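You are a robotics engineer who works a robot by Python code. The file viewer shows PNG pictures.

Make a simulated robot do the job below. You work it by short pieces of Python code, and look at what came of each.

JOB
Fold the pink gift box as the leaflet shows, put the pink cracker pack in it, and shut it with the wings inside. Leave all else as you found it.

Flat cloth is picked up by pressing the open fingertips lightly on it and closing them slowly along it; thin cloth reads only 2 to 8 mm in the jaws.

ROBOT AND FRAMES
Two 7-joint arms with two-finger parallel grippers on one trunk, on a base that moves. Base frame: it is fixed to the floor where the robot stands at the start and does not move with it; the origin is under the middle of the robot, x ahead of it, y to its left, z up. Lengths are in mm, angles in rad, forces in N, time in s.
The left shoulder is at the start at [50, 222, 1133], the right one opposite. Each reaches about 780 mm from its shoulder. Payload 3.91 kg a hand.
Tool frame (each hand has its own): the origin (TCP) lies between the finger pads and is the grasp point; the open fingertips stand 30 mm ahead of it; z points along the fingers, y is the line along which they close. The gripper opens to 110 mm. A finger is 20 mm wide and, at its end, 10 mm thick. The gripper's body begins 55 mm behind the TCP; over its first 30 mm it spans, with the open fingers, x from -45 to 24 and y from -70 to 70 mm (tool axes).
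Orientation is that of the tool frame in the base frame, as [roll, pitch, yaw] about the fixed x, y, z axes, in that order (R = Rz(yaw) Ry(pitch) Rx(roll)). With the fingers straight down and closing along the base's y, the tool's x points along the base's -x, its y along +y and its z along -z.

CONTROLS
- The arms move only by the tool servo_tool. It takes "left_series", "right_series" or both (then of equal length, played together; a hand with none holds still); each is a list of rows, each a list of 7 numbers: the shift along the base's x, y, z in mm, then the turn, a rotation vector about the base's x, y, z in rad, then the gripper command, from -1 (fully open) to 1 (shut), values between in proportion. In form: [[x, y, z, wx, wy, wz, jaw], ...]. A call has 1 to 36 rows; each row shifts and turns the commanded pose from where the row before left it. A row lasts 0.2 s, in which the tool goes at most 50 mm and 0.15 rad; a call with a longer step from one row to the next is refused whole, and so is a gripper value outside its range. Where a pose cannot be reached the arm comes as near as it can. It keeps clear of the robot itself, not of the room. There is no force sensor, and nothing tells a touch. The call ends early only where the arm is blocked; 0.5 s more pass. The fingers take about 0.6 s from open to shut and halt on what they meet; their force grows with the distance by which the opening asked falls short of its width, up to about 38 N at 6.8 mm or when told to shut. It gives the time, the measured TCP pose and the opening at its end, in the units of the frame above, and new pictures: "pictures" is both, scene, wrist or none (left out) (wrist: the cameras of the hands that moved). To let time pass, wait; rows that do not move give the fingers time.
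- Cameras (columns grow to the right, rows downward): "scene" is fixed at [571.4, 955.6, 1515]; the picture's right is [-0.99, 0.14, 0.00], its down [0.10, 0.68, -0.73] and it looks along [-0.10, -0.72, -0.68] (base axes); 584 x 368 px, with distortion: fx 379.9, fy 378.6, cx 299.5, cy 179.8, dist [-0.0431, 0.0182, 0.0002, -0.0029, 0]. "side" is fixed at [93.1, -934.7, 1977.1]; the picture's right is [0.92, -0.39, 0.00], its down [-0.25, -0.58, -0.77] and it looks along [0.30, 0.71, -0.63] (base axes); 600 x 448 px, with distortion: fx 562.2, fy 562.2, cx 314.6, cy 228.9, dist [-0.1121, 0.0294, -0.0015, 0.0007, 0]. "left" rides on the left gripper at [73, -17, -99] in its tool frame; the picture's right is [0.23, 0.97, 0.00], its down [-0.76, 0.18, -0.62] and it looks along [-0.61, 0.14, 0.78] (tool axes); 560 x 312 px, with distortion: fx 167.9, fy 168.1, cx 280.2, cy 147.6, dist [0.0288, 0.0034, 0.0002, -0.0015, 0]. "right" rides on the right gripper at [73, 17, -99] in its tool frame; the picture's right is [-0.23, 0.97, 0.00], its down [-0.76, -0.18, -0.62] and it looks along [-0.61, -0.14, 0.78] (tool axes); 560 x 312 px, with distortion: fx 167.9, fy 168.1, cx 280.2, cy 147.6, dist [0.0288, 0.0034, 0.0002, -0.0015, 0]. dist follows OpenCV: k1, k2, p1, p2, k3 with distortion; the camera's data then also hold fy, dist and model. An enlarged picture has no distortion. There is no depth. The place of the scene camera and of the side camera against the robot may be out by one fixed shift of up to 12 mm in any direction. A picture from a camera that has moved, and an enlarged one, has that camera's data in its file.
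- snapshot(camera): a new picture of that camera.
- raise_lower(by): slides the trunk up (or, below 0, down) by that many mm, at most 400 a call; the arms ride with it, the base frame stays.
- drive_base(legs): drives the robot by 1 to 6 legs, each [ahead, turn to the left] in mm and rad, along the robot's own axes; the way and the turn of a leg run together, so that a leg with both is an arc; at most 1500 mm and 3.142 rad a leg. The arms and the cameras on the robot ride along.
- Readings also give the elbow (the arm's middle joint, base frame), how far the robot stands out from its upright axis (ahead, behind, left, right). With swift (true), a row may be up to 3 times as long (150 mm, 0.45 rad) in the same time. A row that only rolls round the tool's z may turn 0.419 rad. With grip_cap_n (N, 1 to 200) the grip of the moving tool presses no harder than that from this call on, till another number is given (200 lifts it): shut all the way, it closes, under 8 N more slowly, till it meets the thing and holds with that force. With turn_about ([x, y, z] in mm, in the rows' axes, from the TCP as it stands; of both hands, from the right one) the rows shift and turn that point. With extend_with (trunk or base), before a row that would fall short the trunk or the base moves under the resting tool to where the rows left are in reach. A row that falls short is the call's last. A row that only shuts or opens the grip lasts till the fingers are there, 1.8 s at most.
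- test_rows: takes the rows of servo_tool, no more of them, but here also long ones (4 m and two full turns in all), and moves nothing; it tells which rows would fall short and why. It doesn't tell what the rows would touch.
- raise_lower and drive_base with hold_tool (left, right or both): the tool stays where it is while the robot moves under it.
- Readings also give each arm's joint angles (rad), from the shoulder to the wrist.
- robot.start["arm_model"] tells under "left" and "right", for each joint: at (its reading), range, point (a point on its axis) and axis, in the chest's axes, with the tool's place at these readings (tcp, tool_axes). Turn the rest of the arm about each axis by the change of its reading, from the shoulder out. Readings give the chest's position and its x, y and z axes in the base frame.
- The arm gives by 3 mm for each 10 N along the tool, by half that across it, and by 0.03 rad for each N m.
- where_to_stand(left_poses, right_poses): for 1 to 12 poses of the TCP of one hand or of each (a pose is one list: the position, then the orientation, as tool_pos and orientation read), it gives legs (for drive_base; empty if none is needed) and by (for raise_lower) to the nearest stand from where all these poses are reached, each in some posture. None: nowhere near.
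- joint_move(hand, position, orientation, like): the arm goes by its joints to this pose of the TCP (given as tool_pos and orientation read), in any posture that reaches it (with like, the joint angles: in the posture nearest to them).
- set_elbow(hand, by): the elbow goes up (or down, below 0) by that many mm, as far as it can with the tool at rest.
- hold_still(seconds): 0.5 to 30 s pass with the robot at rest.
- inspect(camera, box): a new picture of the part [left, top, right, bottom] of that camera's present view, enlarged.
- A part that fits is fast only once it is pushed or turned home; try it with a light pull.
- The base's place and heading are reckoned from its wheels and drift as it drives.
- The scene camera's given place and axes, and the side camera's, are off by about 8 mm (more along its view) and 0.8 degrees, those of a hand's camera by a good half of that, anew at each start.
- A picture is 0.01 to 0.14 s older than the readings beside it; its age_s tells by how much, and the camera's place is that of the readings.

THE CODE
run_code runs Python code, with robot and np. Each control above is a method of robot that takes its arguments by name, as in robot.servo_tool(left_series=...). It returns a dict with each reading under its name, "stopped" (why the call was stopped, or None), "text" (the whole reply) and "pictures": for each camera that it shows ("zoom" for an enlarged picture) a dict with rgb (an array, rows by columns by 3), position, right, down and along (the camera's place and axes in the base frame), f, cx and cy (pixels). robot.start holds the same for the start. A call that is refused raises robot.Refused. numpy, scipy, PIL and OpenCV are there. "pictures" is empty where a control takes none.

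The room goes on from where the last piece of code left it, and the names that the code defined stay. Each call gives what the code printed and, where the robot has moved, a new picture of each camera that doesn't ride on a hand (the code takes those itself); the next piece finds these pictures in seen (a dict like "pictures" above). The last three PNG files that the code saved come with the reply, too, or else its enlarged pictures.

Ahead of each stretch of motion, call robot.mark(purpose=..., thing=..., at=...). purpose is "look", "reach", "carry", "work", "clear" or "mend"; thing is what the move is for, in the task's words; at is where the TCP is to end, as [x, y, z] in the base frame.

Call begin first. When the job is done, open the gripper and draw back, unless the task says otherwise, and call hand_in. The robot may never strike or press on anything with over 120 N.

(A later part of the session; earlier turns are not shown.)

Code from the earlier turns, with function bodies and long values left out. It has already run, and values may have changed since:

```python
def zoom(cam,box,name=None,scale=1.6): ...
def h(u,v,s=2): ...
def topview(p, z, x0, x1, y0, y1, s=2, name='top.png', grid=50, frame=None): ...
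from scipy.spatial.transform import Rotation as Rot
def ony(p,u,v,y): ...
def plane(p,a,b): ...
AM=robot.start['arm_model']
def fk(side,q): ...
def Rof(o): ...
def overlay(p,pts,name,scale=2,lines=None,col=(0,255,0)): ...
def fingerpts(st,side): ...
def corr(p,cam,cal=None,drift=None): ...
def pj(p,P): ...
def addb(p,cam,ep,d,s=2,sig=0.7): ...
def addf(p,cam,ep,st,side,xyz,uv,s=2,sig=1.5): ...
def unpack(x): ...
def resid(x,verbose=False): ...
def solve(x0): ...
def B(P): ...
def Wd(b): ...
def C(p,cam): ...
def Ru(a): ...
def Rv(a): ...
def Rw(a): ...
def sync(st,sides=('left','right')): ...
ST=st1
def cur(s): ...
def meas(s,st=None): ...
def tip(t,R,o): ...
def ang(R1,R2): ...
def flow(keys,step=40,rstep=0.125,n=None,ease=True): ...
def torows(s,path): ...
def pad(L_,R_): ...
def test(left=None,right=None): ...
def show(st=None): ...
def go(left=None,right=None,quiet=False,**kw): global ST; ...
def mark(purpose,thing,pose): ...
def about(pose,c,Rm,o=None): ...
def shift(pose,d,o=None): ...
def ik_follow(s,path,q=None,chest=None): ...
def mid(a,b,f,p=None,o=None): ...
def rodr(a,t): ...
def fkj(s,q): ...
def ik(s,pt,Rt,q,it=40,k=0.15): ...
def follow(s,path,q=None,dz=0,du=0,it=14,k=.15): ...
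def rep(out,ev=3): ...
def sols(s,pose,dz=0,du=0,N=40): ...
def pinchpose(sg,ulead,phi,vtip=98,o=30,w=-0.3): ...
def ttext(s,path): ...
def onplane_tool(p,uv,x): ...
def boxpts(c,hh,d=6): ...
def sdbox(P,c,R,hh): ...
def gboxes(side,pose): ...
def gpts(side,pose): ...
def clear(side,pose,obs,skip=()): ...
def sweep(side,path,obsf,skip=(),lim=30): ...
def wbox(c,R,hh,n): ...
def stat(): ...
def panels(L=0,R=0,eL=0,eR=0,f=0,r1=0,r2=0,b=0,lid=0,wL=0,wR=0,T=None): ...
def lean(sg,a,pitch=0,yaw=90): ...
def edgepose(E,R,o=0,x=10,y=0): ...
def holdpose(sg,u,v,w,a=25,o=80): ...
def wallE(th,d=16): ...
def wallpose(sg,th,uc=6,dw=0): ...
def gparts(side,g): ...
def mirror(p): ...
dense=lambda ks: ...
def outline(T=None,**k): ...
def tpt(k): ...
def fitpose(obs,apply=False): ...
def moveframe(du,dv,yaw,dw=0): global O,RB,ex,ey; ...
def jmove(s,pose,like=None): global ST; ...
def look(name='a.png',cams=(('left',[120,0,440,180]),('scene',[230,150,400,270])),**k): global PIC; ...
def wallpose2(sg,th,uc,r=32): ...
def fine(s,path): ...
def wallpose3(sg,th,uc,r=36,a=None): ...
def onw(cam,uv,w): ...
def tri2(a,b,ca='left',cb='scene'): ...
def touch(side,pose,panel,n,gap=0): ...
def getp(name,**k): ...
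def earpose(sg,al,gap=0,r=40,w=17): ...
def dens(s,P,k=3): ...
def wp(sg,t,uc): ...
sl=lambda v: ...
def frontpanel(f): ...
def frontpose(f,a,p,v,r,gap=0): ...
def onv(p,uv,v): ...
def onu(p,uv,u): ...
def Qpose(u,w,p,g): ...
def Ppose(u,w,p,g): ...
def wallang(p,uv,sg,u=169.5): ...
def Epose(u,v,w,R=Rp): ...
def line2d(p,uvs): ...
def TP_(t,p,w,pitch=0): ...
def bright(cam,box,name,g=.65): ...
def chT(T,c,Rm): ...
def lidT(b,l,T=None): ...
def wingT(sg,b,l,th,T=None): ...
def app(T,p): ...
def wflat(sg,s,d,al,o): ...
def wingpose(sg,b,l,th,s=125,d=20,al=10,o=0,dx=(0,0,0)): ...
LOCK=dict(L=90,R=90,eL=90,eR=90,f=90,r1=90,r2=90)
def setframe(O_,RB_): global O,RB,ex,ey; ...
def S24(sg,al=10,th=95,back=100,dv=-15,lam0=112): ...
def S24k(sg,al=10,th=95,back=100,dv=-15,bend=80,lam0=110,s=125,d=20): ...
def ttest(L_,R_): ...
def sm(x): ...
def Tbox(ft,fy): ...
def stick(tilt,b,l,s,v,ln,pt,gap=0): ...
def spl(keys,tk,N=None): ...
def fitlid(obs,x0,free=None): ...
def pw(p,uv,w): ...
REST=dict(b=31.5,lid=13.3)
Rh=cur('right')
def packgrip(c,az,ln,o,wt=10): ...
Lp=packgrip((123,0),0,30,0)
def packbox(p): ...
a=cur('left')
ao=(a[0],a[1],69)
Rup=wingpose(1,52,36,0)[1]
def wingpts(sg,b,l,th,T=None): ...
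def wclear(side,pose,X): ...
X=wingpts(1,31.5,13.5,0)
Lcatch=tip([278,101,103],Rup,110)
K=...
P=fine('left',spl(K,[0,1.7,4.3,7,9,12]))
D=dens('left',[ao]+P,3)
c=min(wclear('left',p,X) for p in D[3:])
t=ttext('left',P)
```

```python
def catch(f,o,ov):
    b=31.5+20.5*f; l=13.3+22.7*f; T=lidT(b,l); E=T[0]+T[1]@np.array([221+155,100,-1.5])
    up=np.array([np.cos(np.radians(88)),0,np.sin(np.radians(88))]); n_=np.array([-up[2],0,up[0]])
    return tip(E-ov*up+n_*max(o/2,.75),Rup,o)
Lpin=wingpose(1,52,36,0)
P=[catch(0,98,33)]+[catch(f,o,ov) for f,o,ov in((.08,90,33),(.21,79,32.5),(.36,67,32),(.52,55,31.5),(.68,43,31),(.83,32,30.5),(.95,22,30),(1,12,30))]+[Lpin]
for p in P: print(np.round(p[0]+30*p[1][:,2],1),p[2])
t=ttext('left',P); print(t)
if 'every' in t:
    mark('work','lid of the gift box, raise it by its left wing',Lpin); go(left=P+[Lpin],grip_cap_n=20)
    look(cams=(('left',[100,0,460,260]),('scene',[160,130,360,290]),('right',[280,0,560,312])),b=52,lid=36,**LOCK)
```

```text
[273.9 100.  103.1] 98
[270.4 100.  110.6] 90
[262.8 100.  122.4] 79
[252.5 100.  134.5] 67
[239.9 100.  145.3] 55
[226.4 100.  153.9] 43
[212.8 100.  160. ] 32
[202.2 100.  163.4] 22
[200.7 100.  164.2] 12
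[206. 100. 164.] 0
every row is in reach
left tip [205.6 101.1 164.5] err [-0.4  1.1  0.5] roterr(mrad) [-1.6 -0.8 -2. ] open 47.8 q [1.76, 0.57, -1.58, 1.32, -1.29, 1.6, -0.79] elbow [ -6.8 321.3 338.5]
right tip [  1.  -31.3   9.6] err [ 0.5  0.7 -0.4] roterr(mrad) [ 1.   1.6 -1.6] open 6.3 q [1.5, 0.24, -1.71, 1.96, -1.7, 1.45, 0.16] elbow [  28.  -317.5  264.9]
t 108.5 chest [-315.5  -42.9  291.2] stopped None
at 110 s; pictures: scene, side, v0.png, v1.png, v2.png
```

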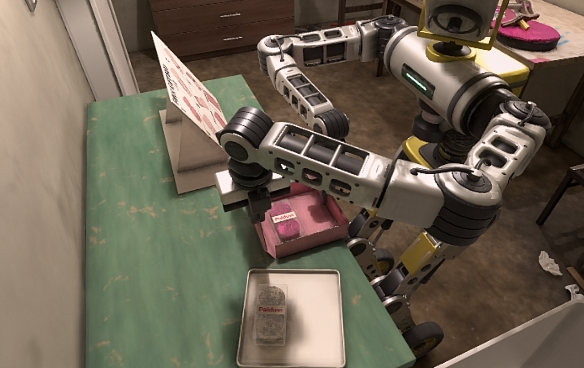

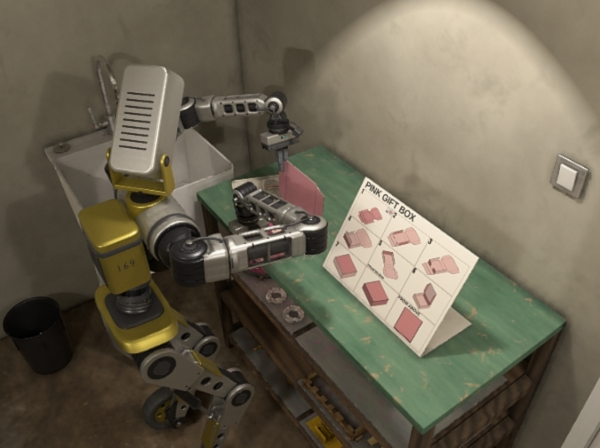

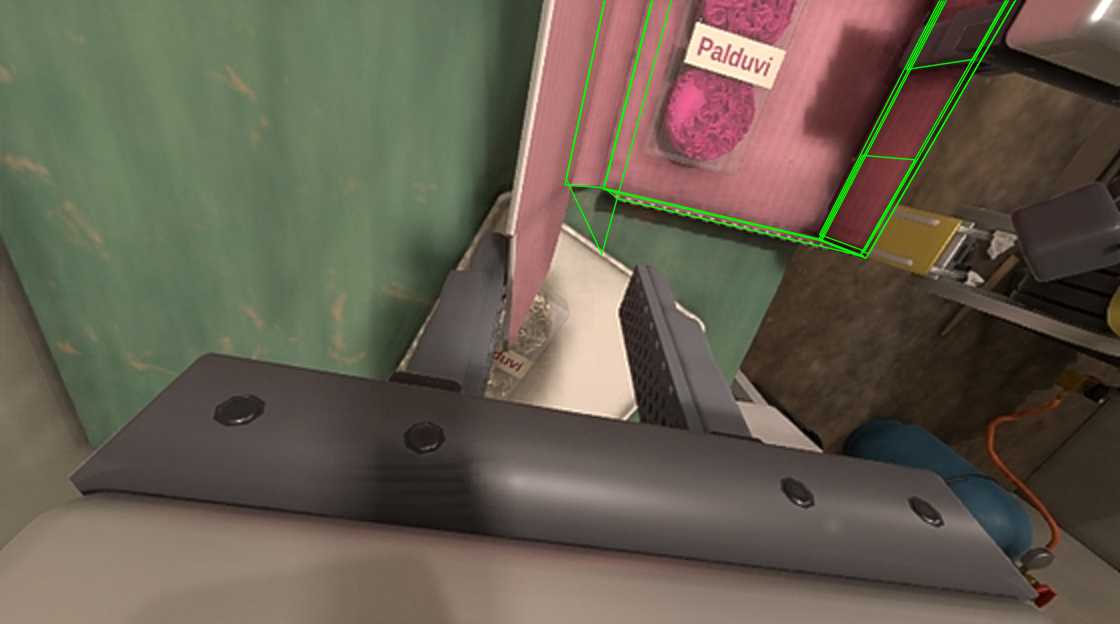

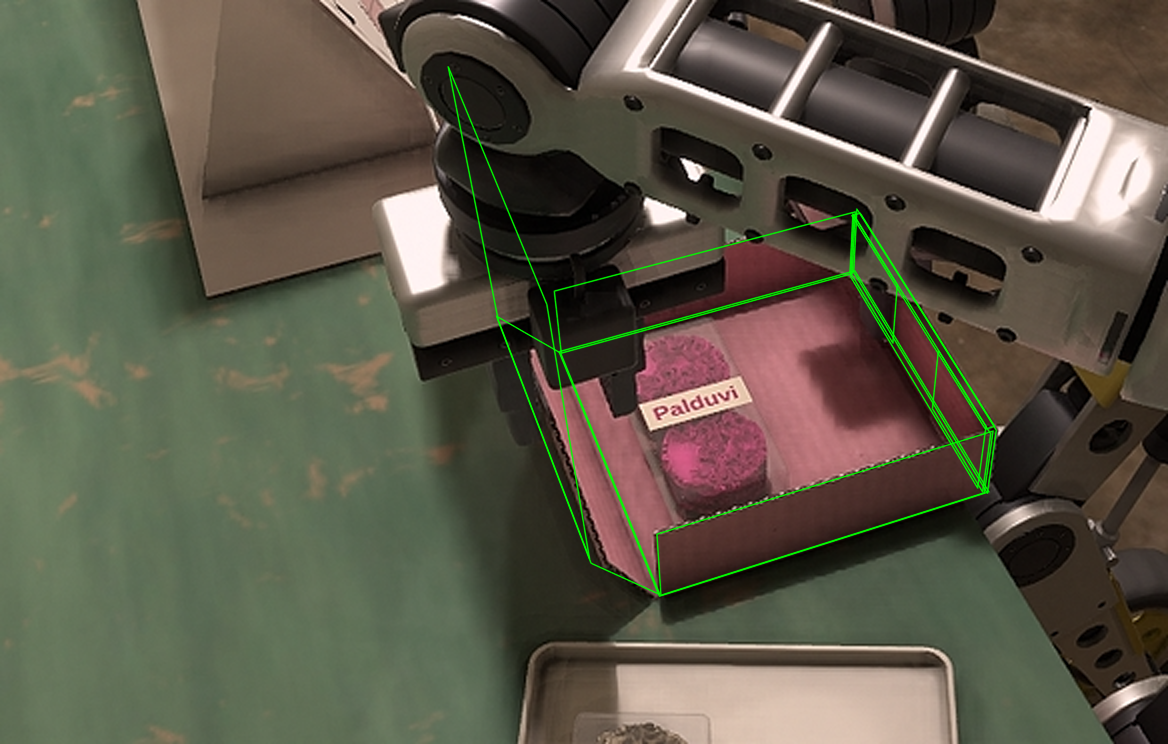

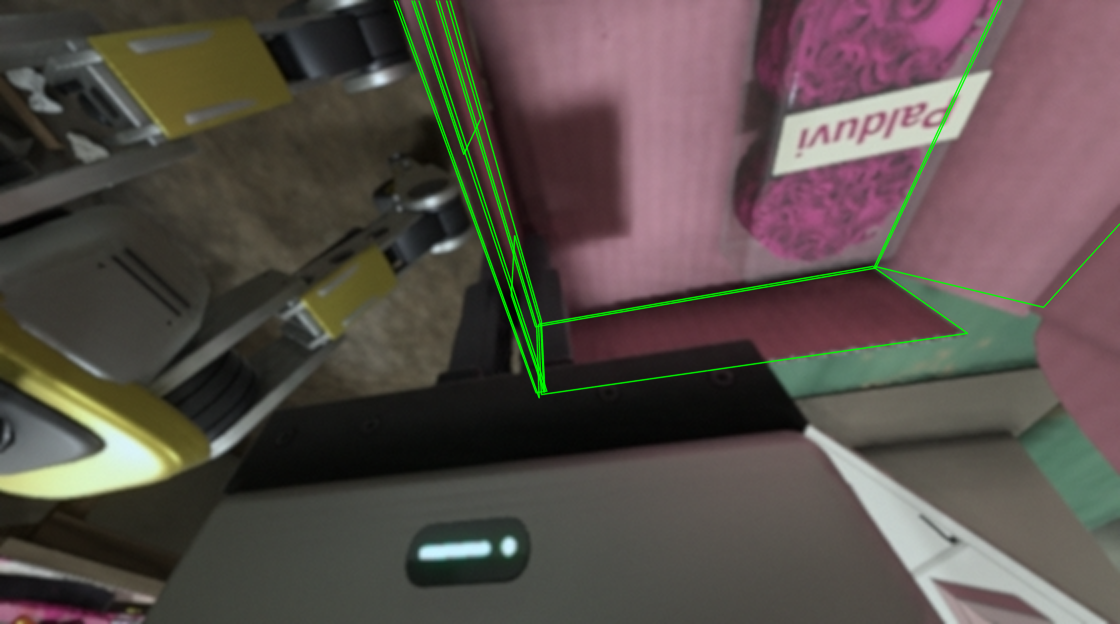

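```python
r=robot.snapshot(camera='left'); print({k:v for k,v in r.items() if k not in('pictures',)})
look(cams=(('left',[160,0,400,240]),('scene',[200,140,320,270]),('right',[400,0,560,240])),b=58,lid=30,**LOCK)
```

```text
{'stopped': None, 'text': 'taken', 'taken': ''}
at 110 s; pictures: v0.png, v1.png, v2.png
```

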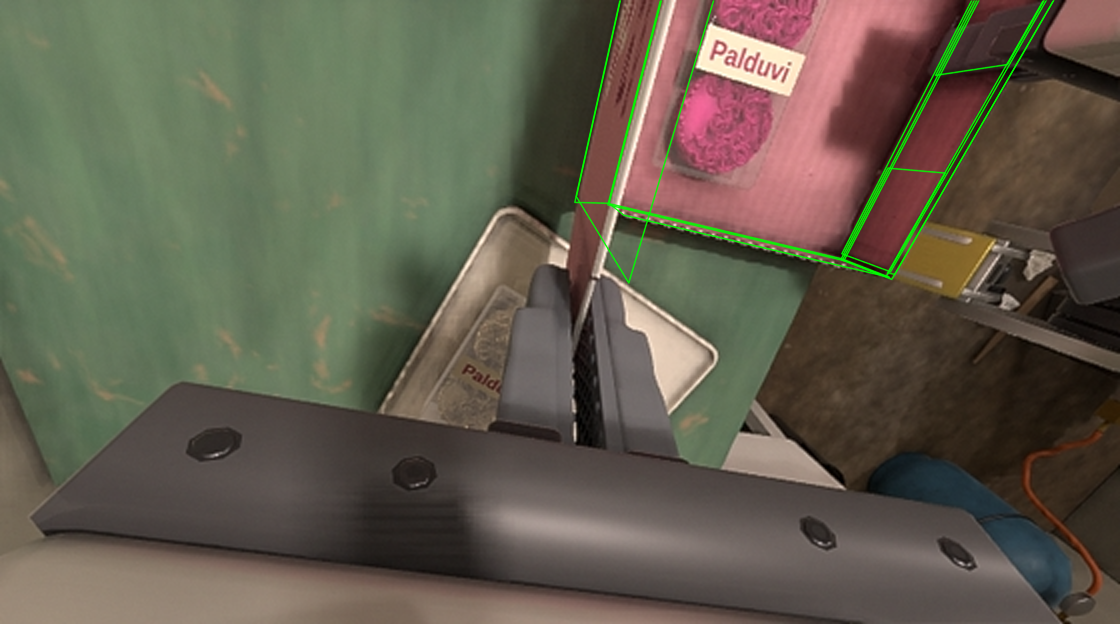

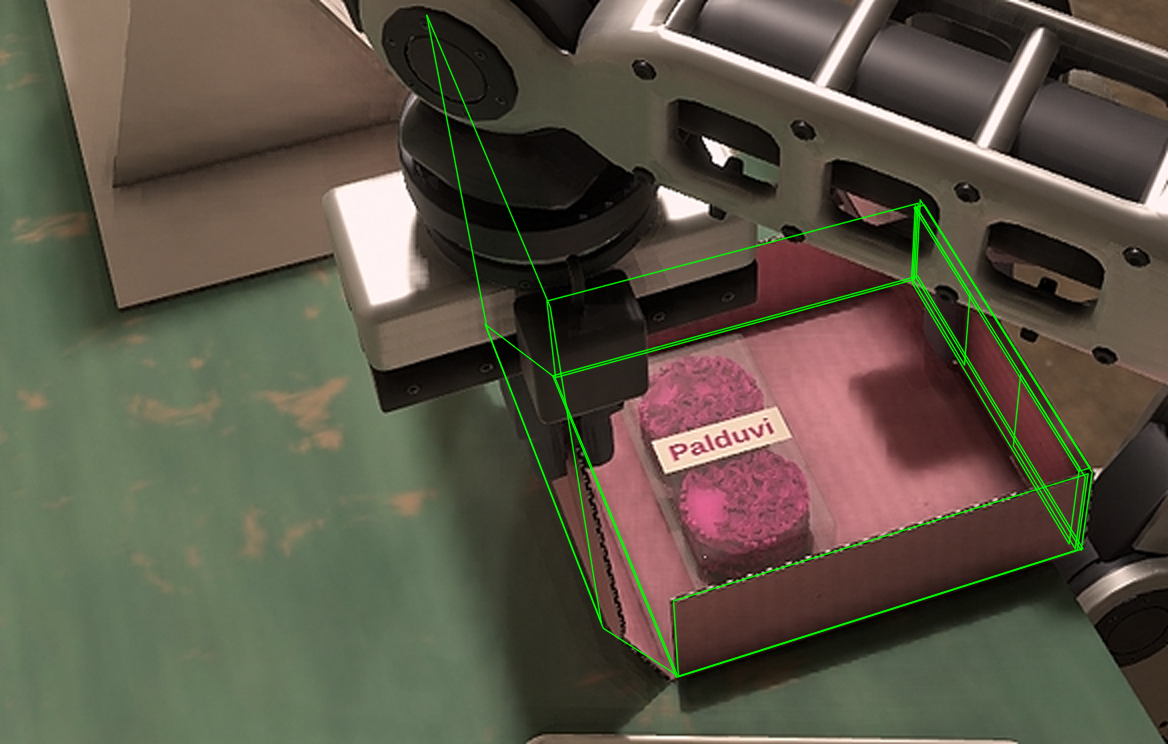

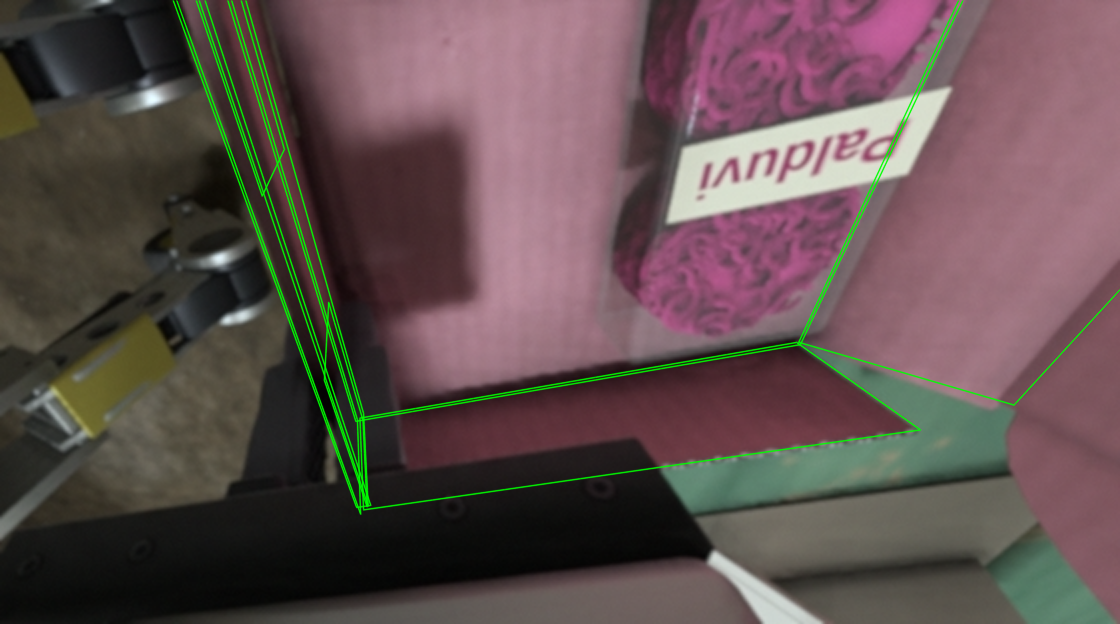

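```python
import time; time.sleep(1.5)
look(cams=(('left',[200,0,400,220]),('scene',[230,170,310,260]),('right',[440,80,560,240])),b=52,lid=36,**LOCK)
```

```text
at 110 s; pictures: v0.png, v1.png, v2.png
```

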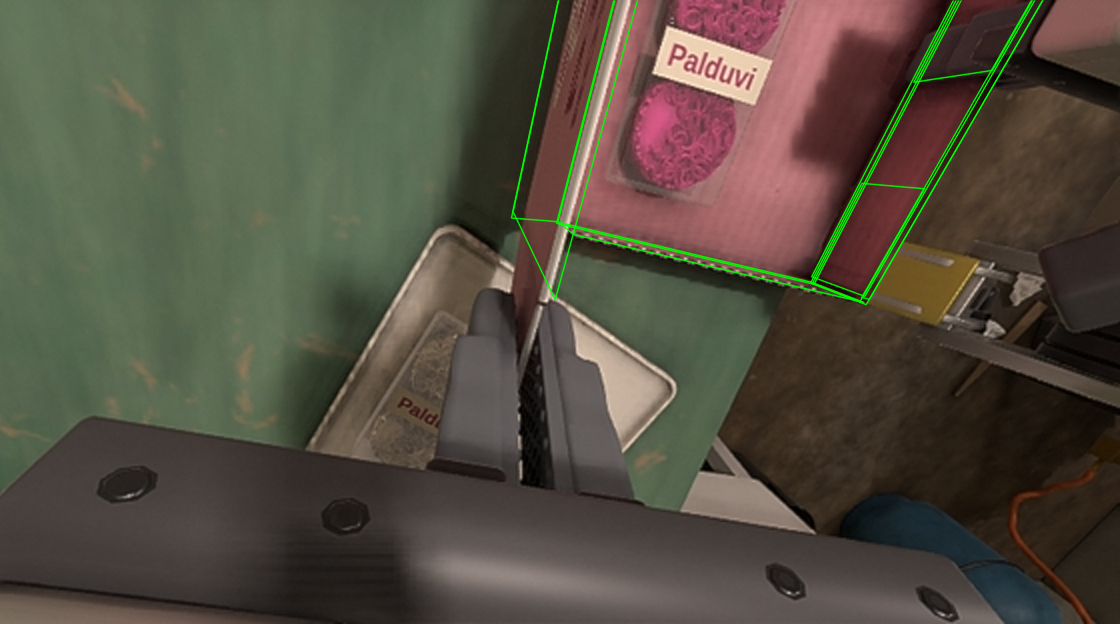

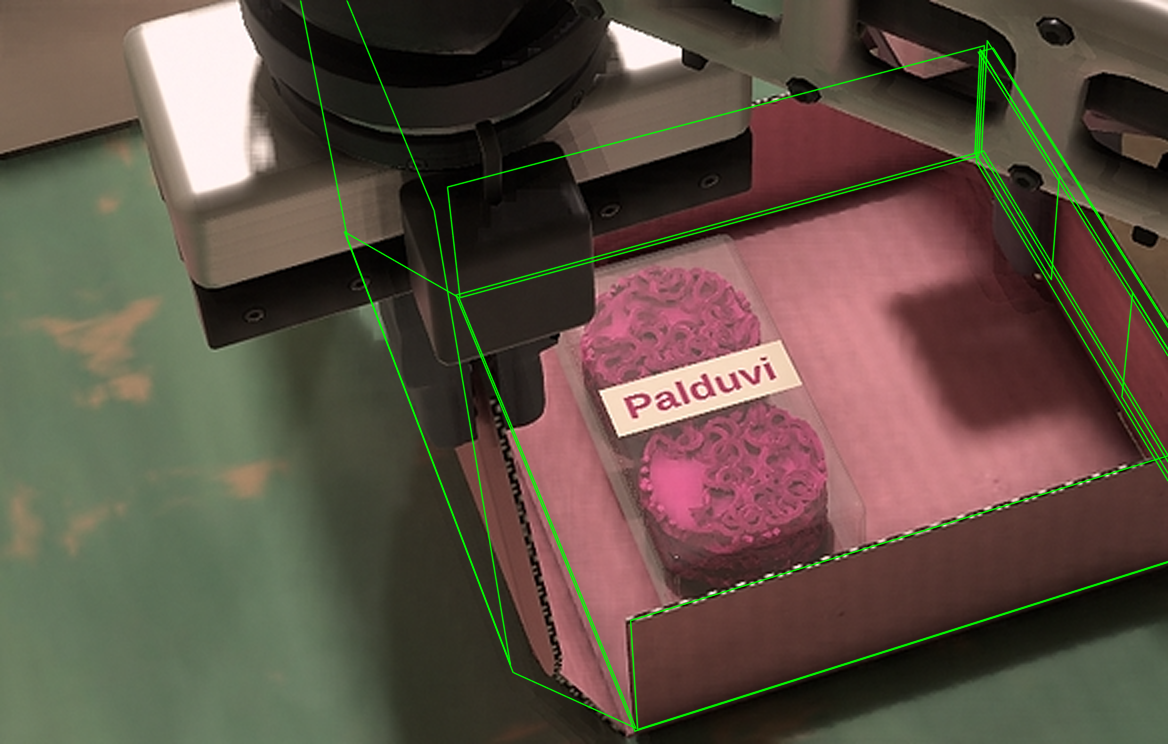

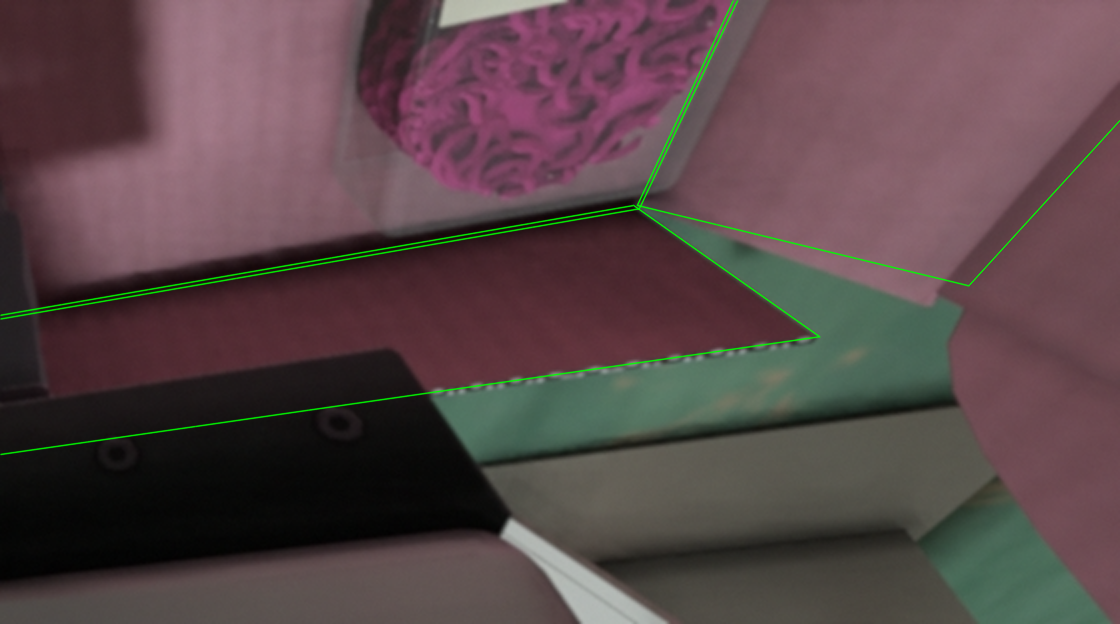

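```python
print('hinge R cam',onv(PIC['right'],(931,306),-83).round(1),'lid root',onv(PIC['right'],(940,291),-80.3).round(1))
print('top corner L cam',onv(PIC['left'],(544,304),80.3).round(1))
x=fitlid([('right',[221,-83,0],(931,306),0),('left',[388.3,80.3,-.75],(544,304),0),('scene',[269,120,-.75],(548,640),1)],(62,24,0,0),[0,1])
for nm,cam,box in(('a.png','left',[255,85,315,175]),('b.png','side',[265,140,345,220])): 
    z=bright(cam,box,nm,.8); PIC[nm]=z
```

```text
hinge R cam [191.2 -83.   43.1] lid root [192.3 -80.3  41.9]
top corner L cam [209.4  80.3 209.3]
b,l,thL,thR,du,dv,yaw [62.8, 21.6, 0.0, 0.0, 0.0, 0.0, 0.0] res [8.1, 1.2, -0.3, 0.9, 4.0, 7.4]
at 110 s; pictures: a.png, b.png
```

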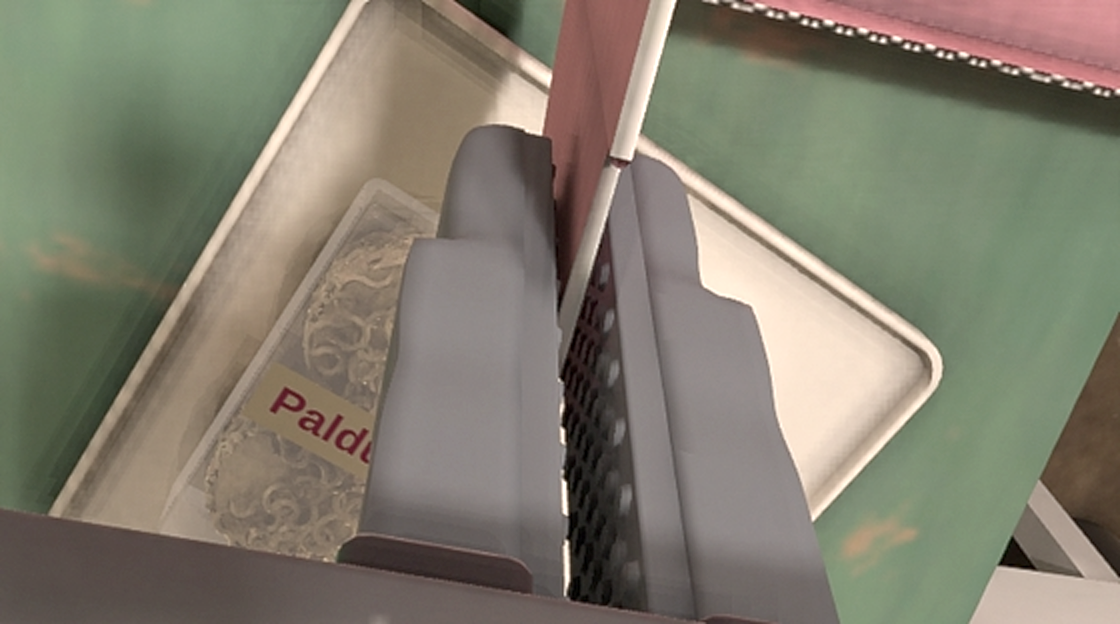

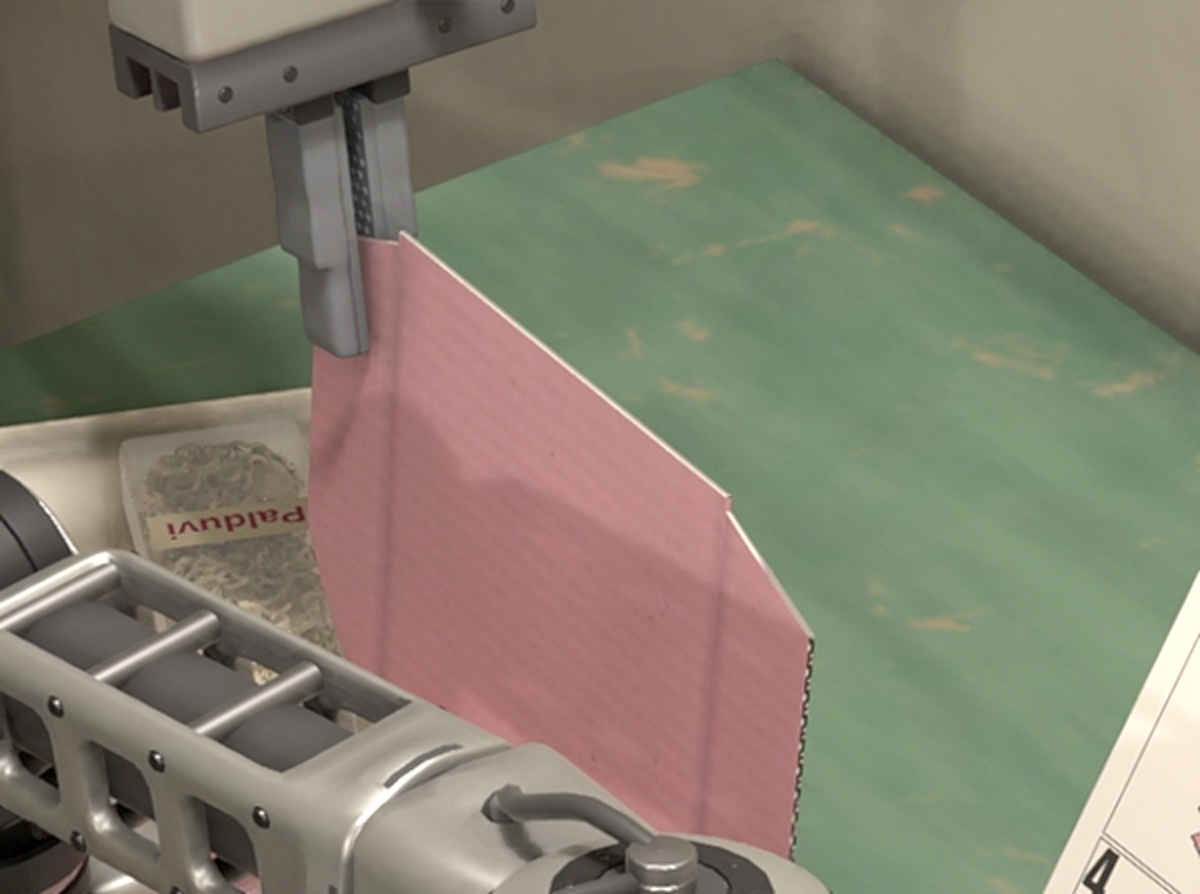

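```python
def joints(side,q,st=None):
    st=st or ST; m=AM[side]; Rm=np.eye(3); t=np.zeros(3); pts=[]; axs=[]
    for i in range(7):
        a=np.array(m['axis'][i]); p=np.array(m['point'][i]); pts.append(Rm@p+t); axs.append(Rm@a)
        Ri=Rot.from_rotvec(a/np.linalg.norm(a)*(q[i]-m['at'][i])).as_matrix(); t=Rm@(p-Ri@p)+t; Rm=Rm@Ri
    Rc=np.array(st['chest axes']).T; pc_=np.array(st['chest position'])
    return B(np.array(pts)@Rc.T+pc_),np.array(axs)@Rc.T@RB
def circ(c,a,r):
    e1=np.cross(a,[.1,.2,1.]); e1/=np.linalg.norm(e1); e2=np.cross(a,e1); t=np.linspace(0,2*np.pi,40)[:,None]; return Wd(c+r*(np.cos(t)*e1+np.sin(t)*e2))
def boxlines(c,R,hh):
    V=lambda a,b,d:Wd(c+R@(np.array([a,b,d])*hh)); out=[]
    for d in(-1,1): out.append(np.array([V(a,b,d) for a,b in((-1,-1),(1,-1),(1,1),(-1,1),(-1,-1))]))
    return out+[np.array([V(a,b,-1),V(a,b,1)]) for a in(-1,1) for b in(-1,1)]
Pj,Aj=joints('left',ST['left_joint angles']); Lm=meas('left')
print(Pj[5].round(0),Aj[5].round(2),np.linalg.norm(Pj[5]-Lm[0]))
ln=[circ(Pj[5]+s*45*Aj[5],Aj[5],42) for s in(-1,1)]+[l for b in gboxes('left',(Lm[0],Lm[1],8)) if b[3][2:] in('body','cam','box') for l in boxlines(*b[:3])]
z=C(zoom('scene',[190,90,330,230]),'scene'); overlay(z,None,'a.png',2,ln)
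z=C(zoom('side',[245,80,325,175]),'side'); overlay(z,None,'b.png',2,ln);0
```

```text
[213. 139. 381.] [ 0.7  0.7 -0.1] 189.54934003024556
at 110 s; pictures: a.png, b.png
```

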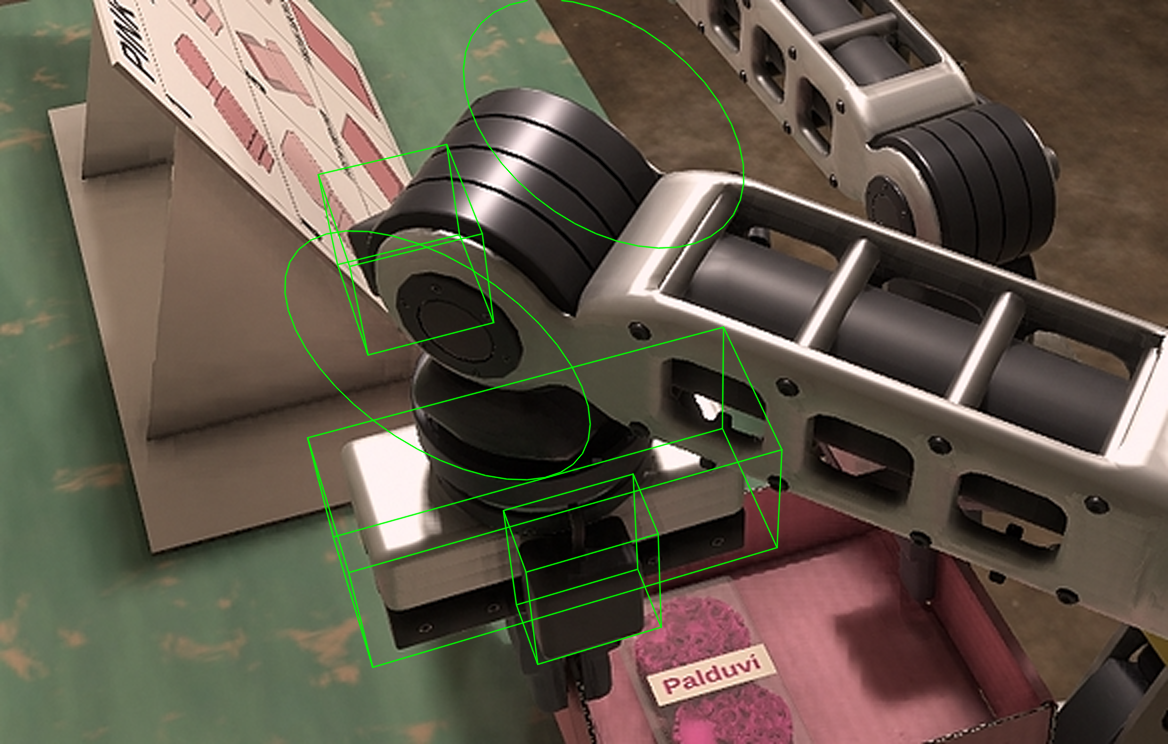

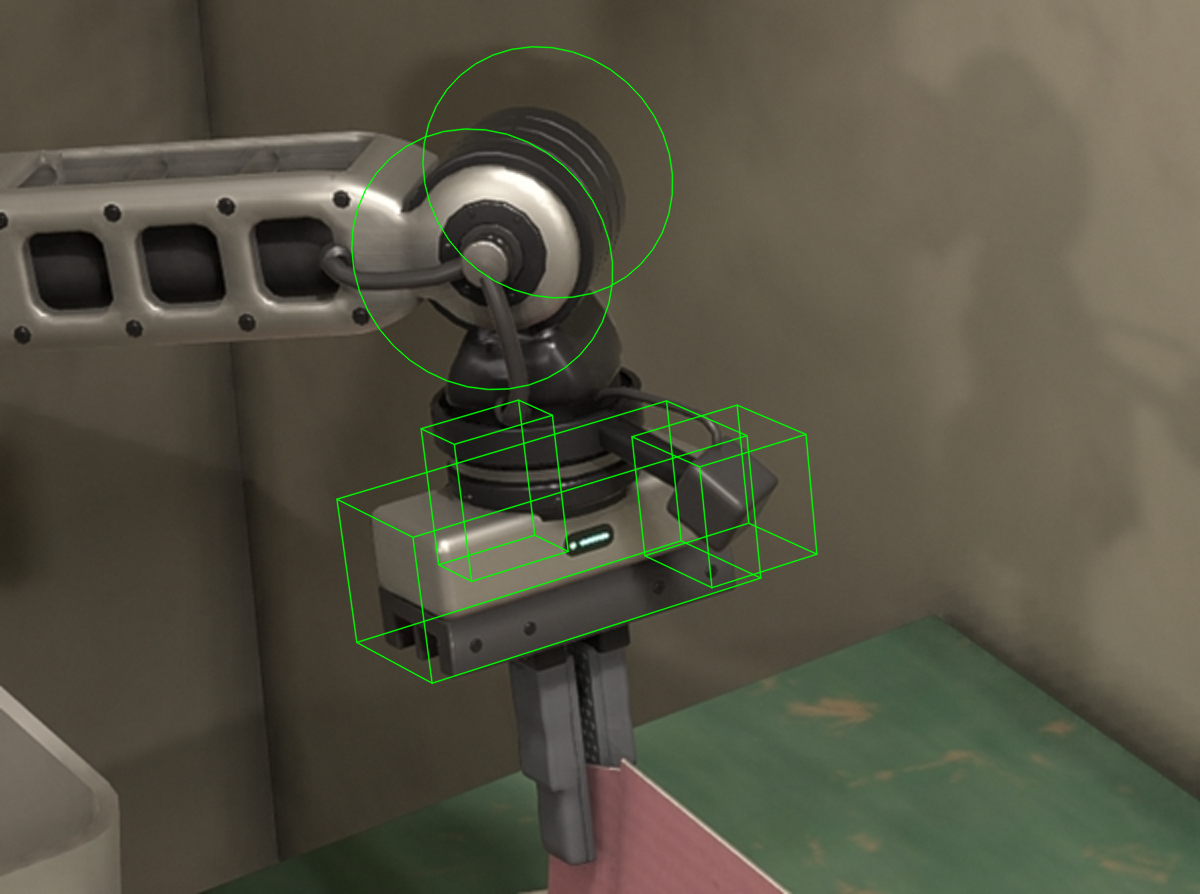

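```python
B0,L0_,SP=62,24,123
Lpin=wingpose(1,B0,L0_,0,s=SP,dx=(-.3,-.7,0)); a=cur('left')
mark('reach','left wing of the lid',Lpin)
go(left=[mid(a,Lpin,.6),Lpin,Lpin],grip_cap_n=20)
Rpin=wingpose(-1,B0,L0_,0,s=SP,o=26); es=lidT(B0,L0_)[1][:,0]; nn=lidT(B0,L0_)[1][:,2]
a=cur('right'); ao=(a[0],a[1],22)
K=[ao,shift(ao,[0,0,48]),tip([55,-68,150],mid(ao,Rpin,.45)[1],26),tip([150,-100,222],mid(ao,Rpin,.9)[1],26),shift(Rpin,-56*Rpin[1][:,2]),shift(Rpin,-22*Rpin[1][:,2])]
PR=fine('right',spl(K,[0,2,5,8.3,10.5,12]))+[shift(Rpin,-5*Rpin[1][:,2]),Rpin]
D=dens('right',[ao]+PR,3); X=wingpts(-1,B0,L0_,0)
print(min(wclear('right',p,X) for p in D[3:]))
sweep('right',D[3:],panels(b=B0,lid=L0_,**LOCK)+gboxes('left',Lpin)+[packbox(Lp)]+stat(),lim=45)
print([round(float(np.linalg.norm(b[0]-a_[0]))) for a_,b in zip([a]+PR,PR)],ttext('right',PR))
look(cams=(('left',[200,0,400,220]),('side',[265,140,345,220]),('right',[440,80,560,240])),b=B0,lid=L0_,**LOCK)
```

```text
left tip [202.3  99.4 166.5] err [-0.2  0.1 -0.1] roterr(mrad) [ 0.1  0.7 -0.4] open 1.7 q [1.76, 0.55, -1.57, 1.28, -1.26, 1.64, -0.8] elbow [ -3.4 318.3 337.6]
right tip [  1.1 -31.    9.4] err [ 0.5  0.9 -0.6] roterr(mrad) [ 2.  -2.6  1.4] open 6.3 q [1.5, 0.24, -1.71, 1.96, -1.7, 1.45, 0.16] elbow [  28.  -317.5  264.9]
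t 111.5 chest [-315.4  -42.9  291.2] stopped None
(12.9, 'r.tip')
right {'base': (17.6, 'r.tip', 'base', 0), 'wallR': (39.7, 'r.finger', 'wallR', 0), 'earR': (10.2, 'r.tip', 'earR', 0), 'outer': (7.8, 'r.finger', 'outer', 0), 'rim': (8.5, 'r.finger', 'rim', 0), 'inner': (7.7, 'r.tip', 'inner', 0), 'lid': (15.9, 'r.tip', 'lid', 41), 'wingR': (12.2, 'r.tip', 'wingR', 34), 'l': (40.4, 'r.cam', 'l.cam', 41), 'table': (19.5, 'r.tip', 'table', 0)}
[23, 25, 32, 42, 41, 40, 42, 36, 32, 30, 7, 29, 17, 5] every row is in reach
at 112 s; pictures: scene, side, v0.png, v1.png, v2.png
```

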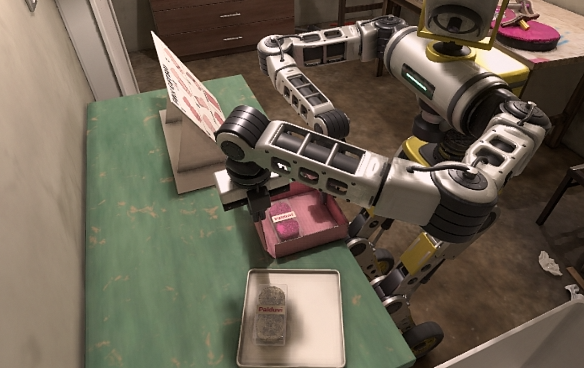

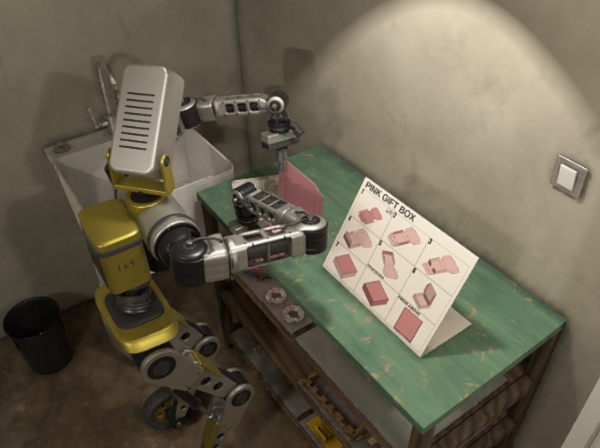

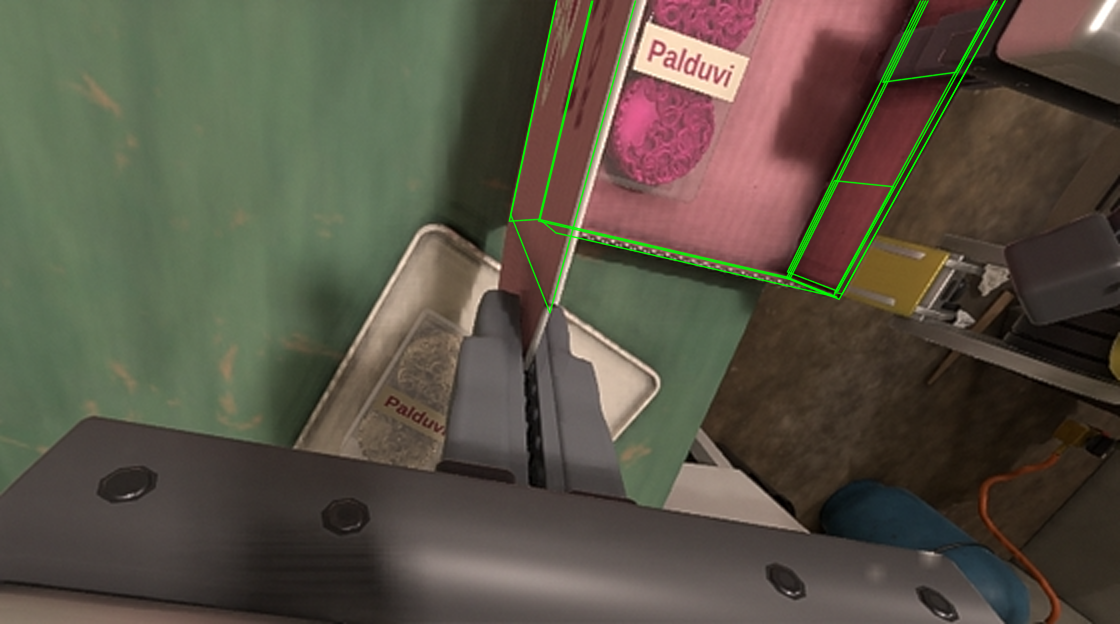

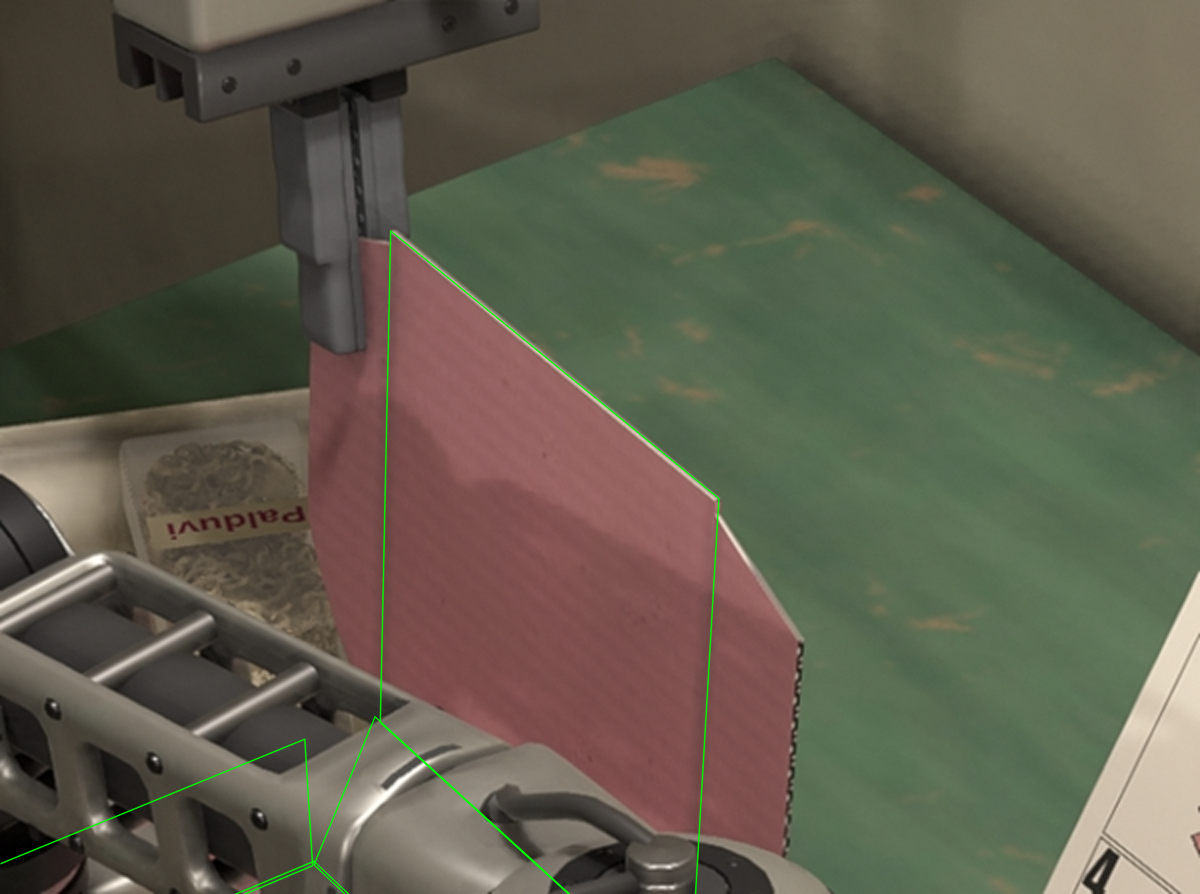

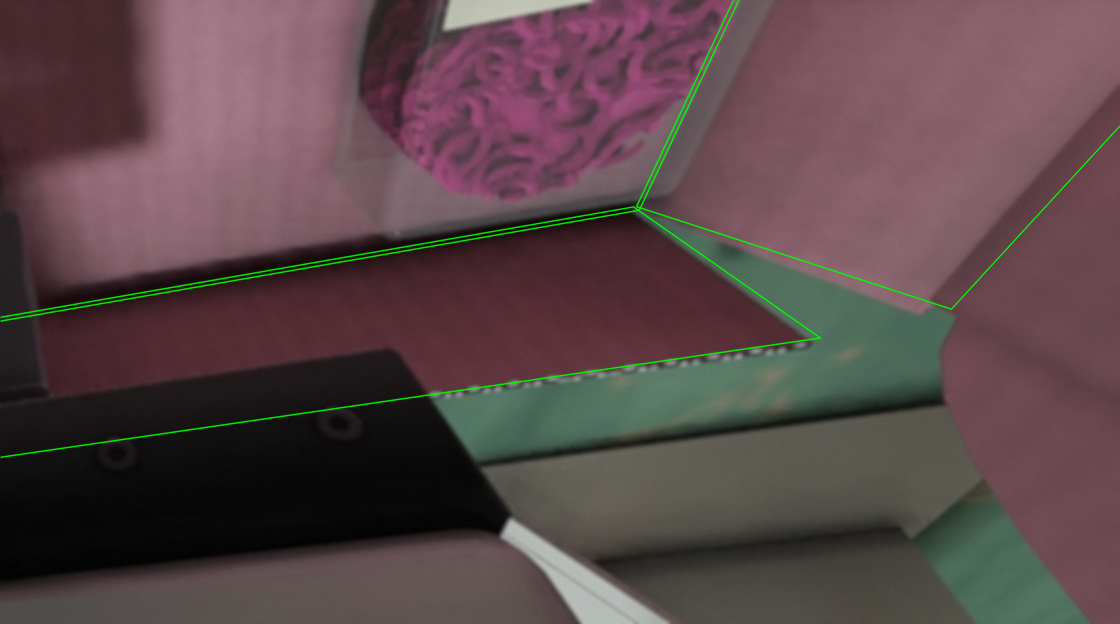

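```python
mark('clear','front wall of the gift box',ao); go(right=[ao],quiet=True); print(ST['right_opening'],ST['left_opening'])
look(cams=(('side',[265,140,345,220]),('right',[280,0,560,312])),b=B0,lid=L0_,**LOCK)
```

```text
22.2 1.7
at 112 s; pictures: scene, side, v0.png, v1.png
```

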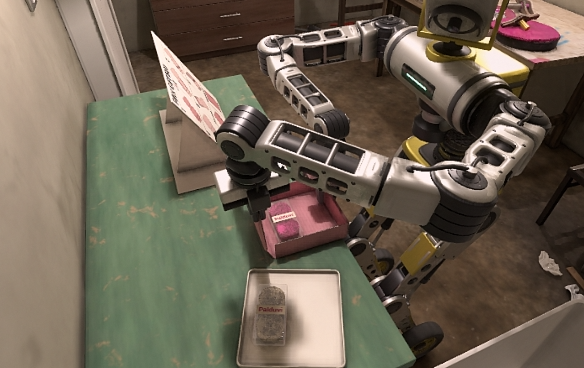

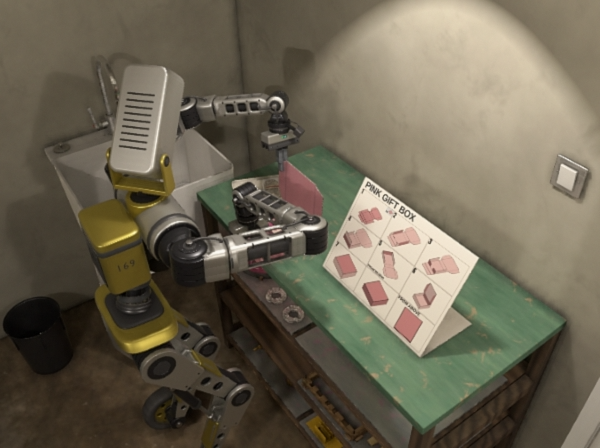

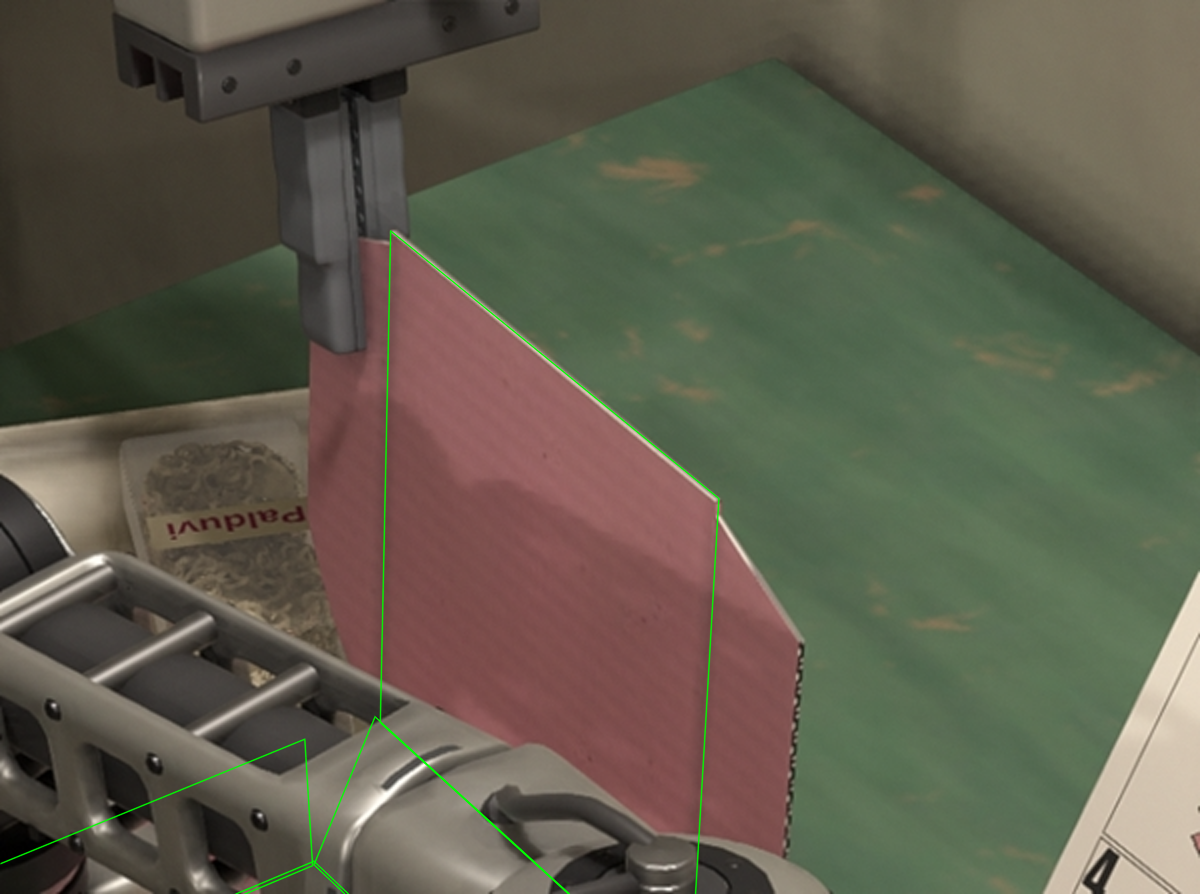

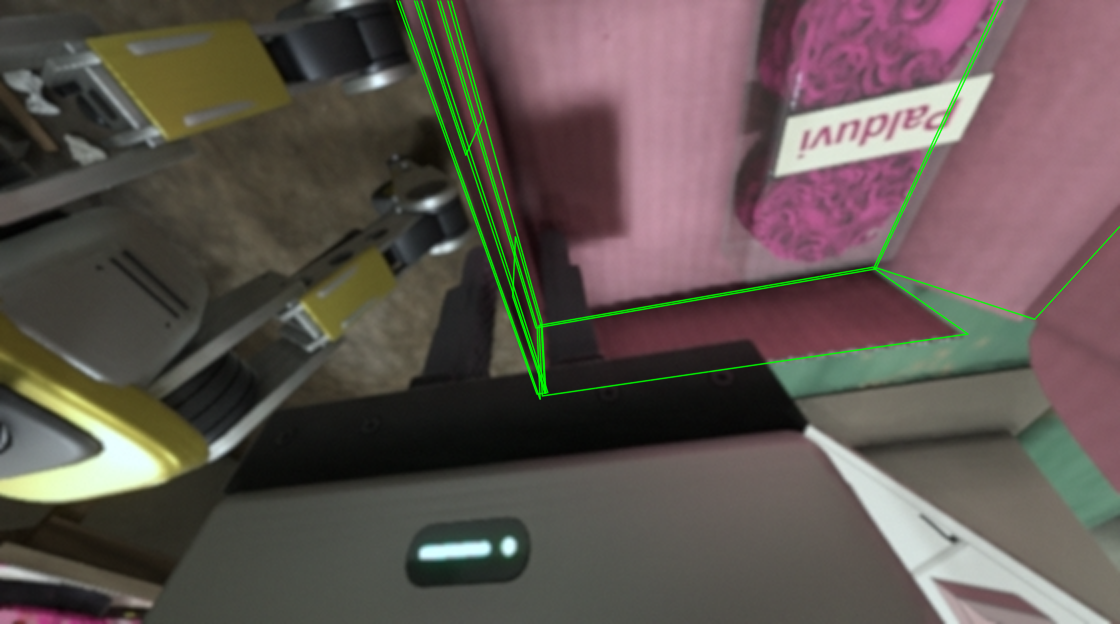

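```python
Rpin=wingpose(-1,B0,L0_,0,s=SP,o=24,dx=(-.3,0,0)); zt=Rpin[1][:,2]
K=[ao,shift(ao,[0,0,48]),tip([55,-68,150],mid(ao,Rpin,.45)[1],26),tip([150,-100,218],mid(ao,Rpin,.9)[1],28),shift(Rpin,-52*zt+[-3,0,0],28),shift(Rpin,-24*zt,26),shift(Rpin,-6*zt),Rpin]
PR=fine('right',spl(K,[0,2,5,8,10,11.5,13,14]))
D=dens('right',[ao]+PR,3); c=min(wclear('right',p,X) for p in D[3:]); print(c,[round(float(np.linalg.norm(b[0]-a_[0]))) for a_,b in zip([ao]+PR,PR)])
if c[0]>8:
    mark('reach','right wing of the lid',Rpin); go(right=PR)
    look(cams=(('right',[160,0,360,220]),('side',[265,120,365,230]),('left',[200,0,400,220])),b=B0,lid=L0_,**LOCK)
```

```text
(11.7, 'r.finger') [23, 25, 32, 42, 41, 43, 45, 36, 34, 20, 18, 17, 11, 6]
left tip [202.3  99.4 166.4] err [-0.2 -0.  -0.1] roterr(mrad) [ 4.1  0.7 -2.4] open 1.7 q [1.76, 0.55, -1.57, 1.28, -1.27, 1.64, -0.8] elbow [ -3.4 318.3 337.6]
right tip [ 203.6 -100.2  166.1] err [ 1.1 -0.1 -0.5] roterr(mrad) [-0.1 -0.3  3.7] open 24.3 q [1.66, 0.31, -1.4, 1.18, -1.4, 1.7, -0.68] elbow [  21.3 -339.7  324.2]
t 115.4 chest [-315.3  -42.8  291.2] stopped None
at 115 s; pictures: scene, side, v0.png, v1.png, v2.png
```

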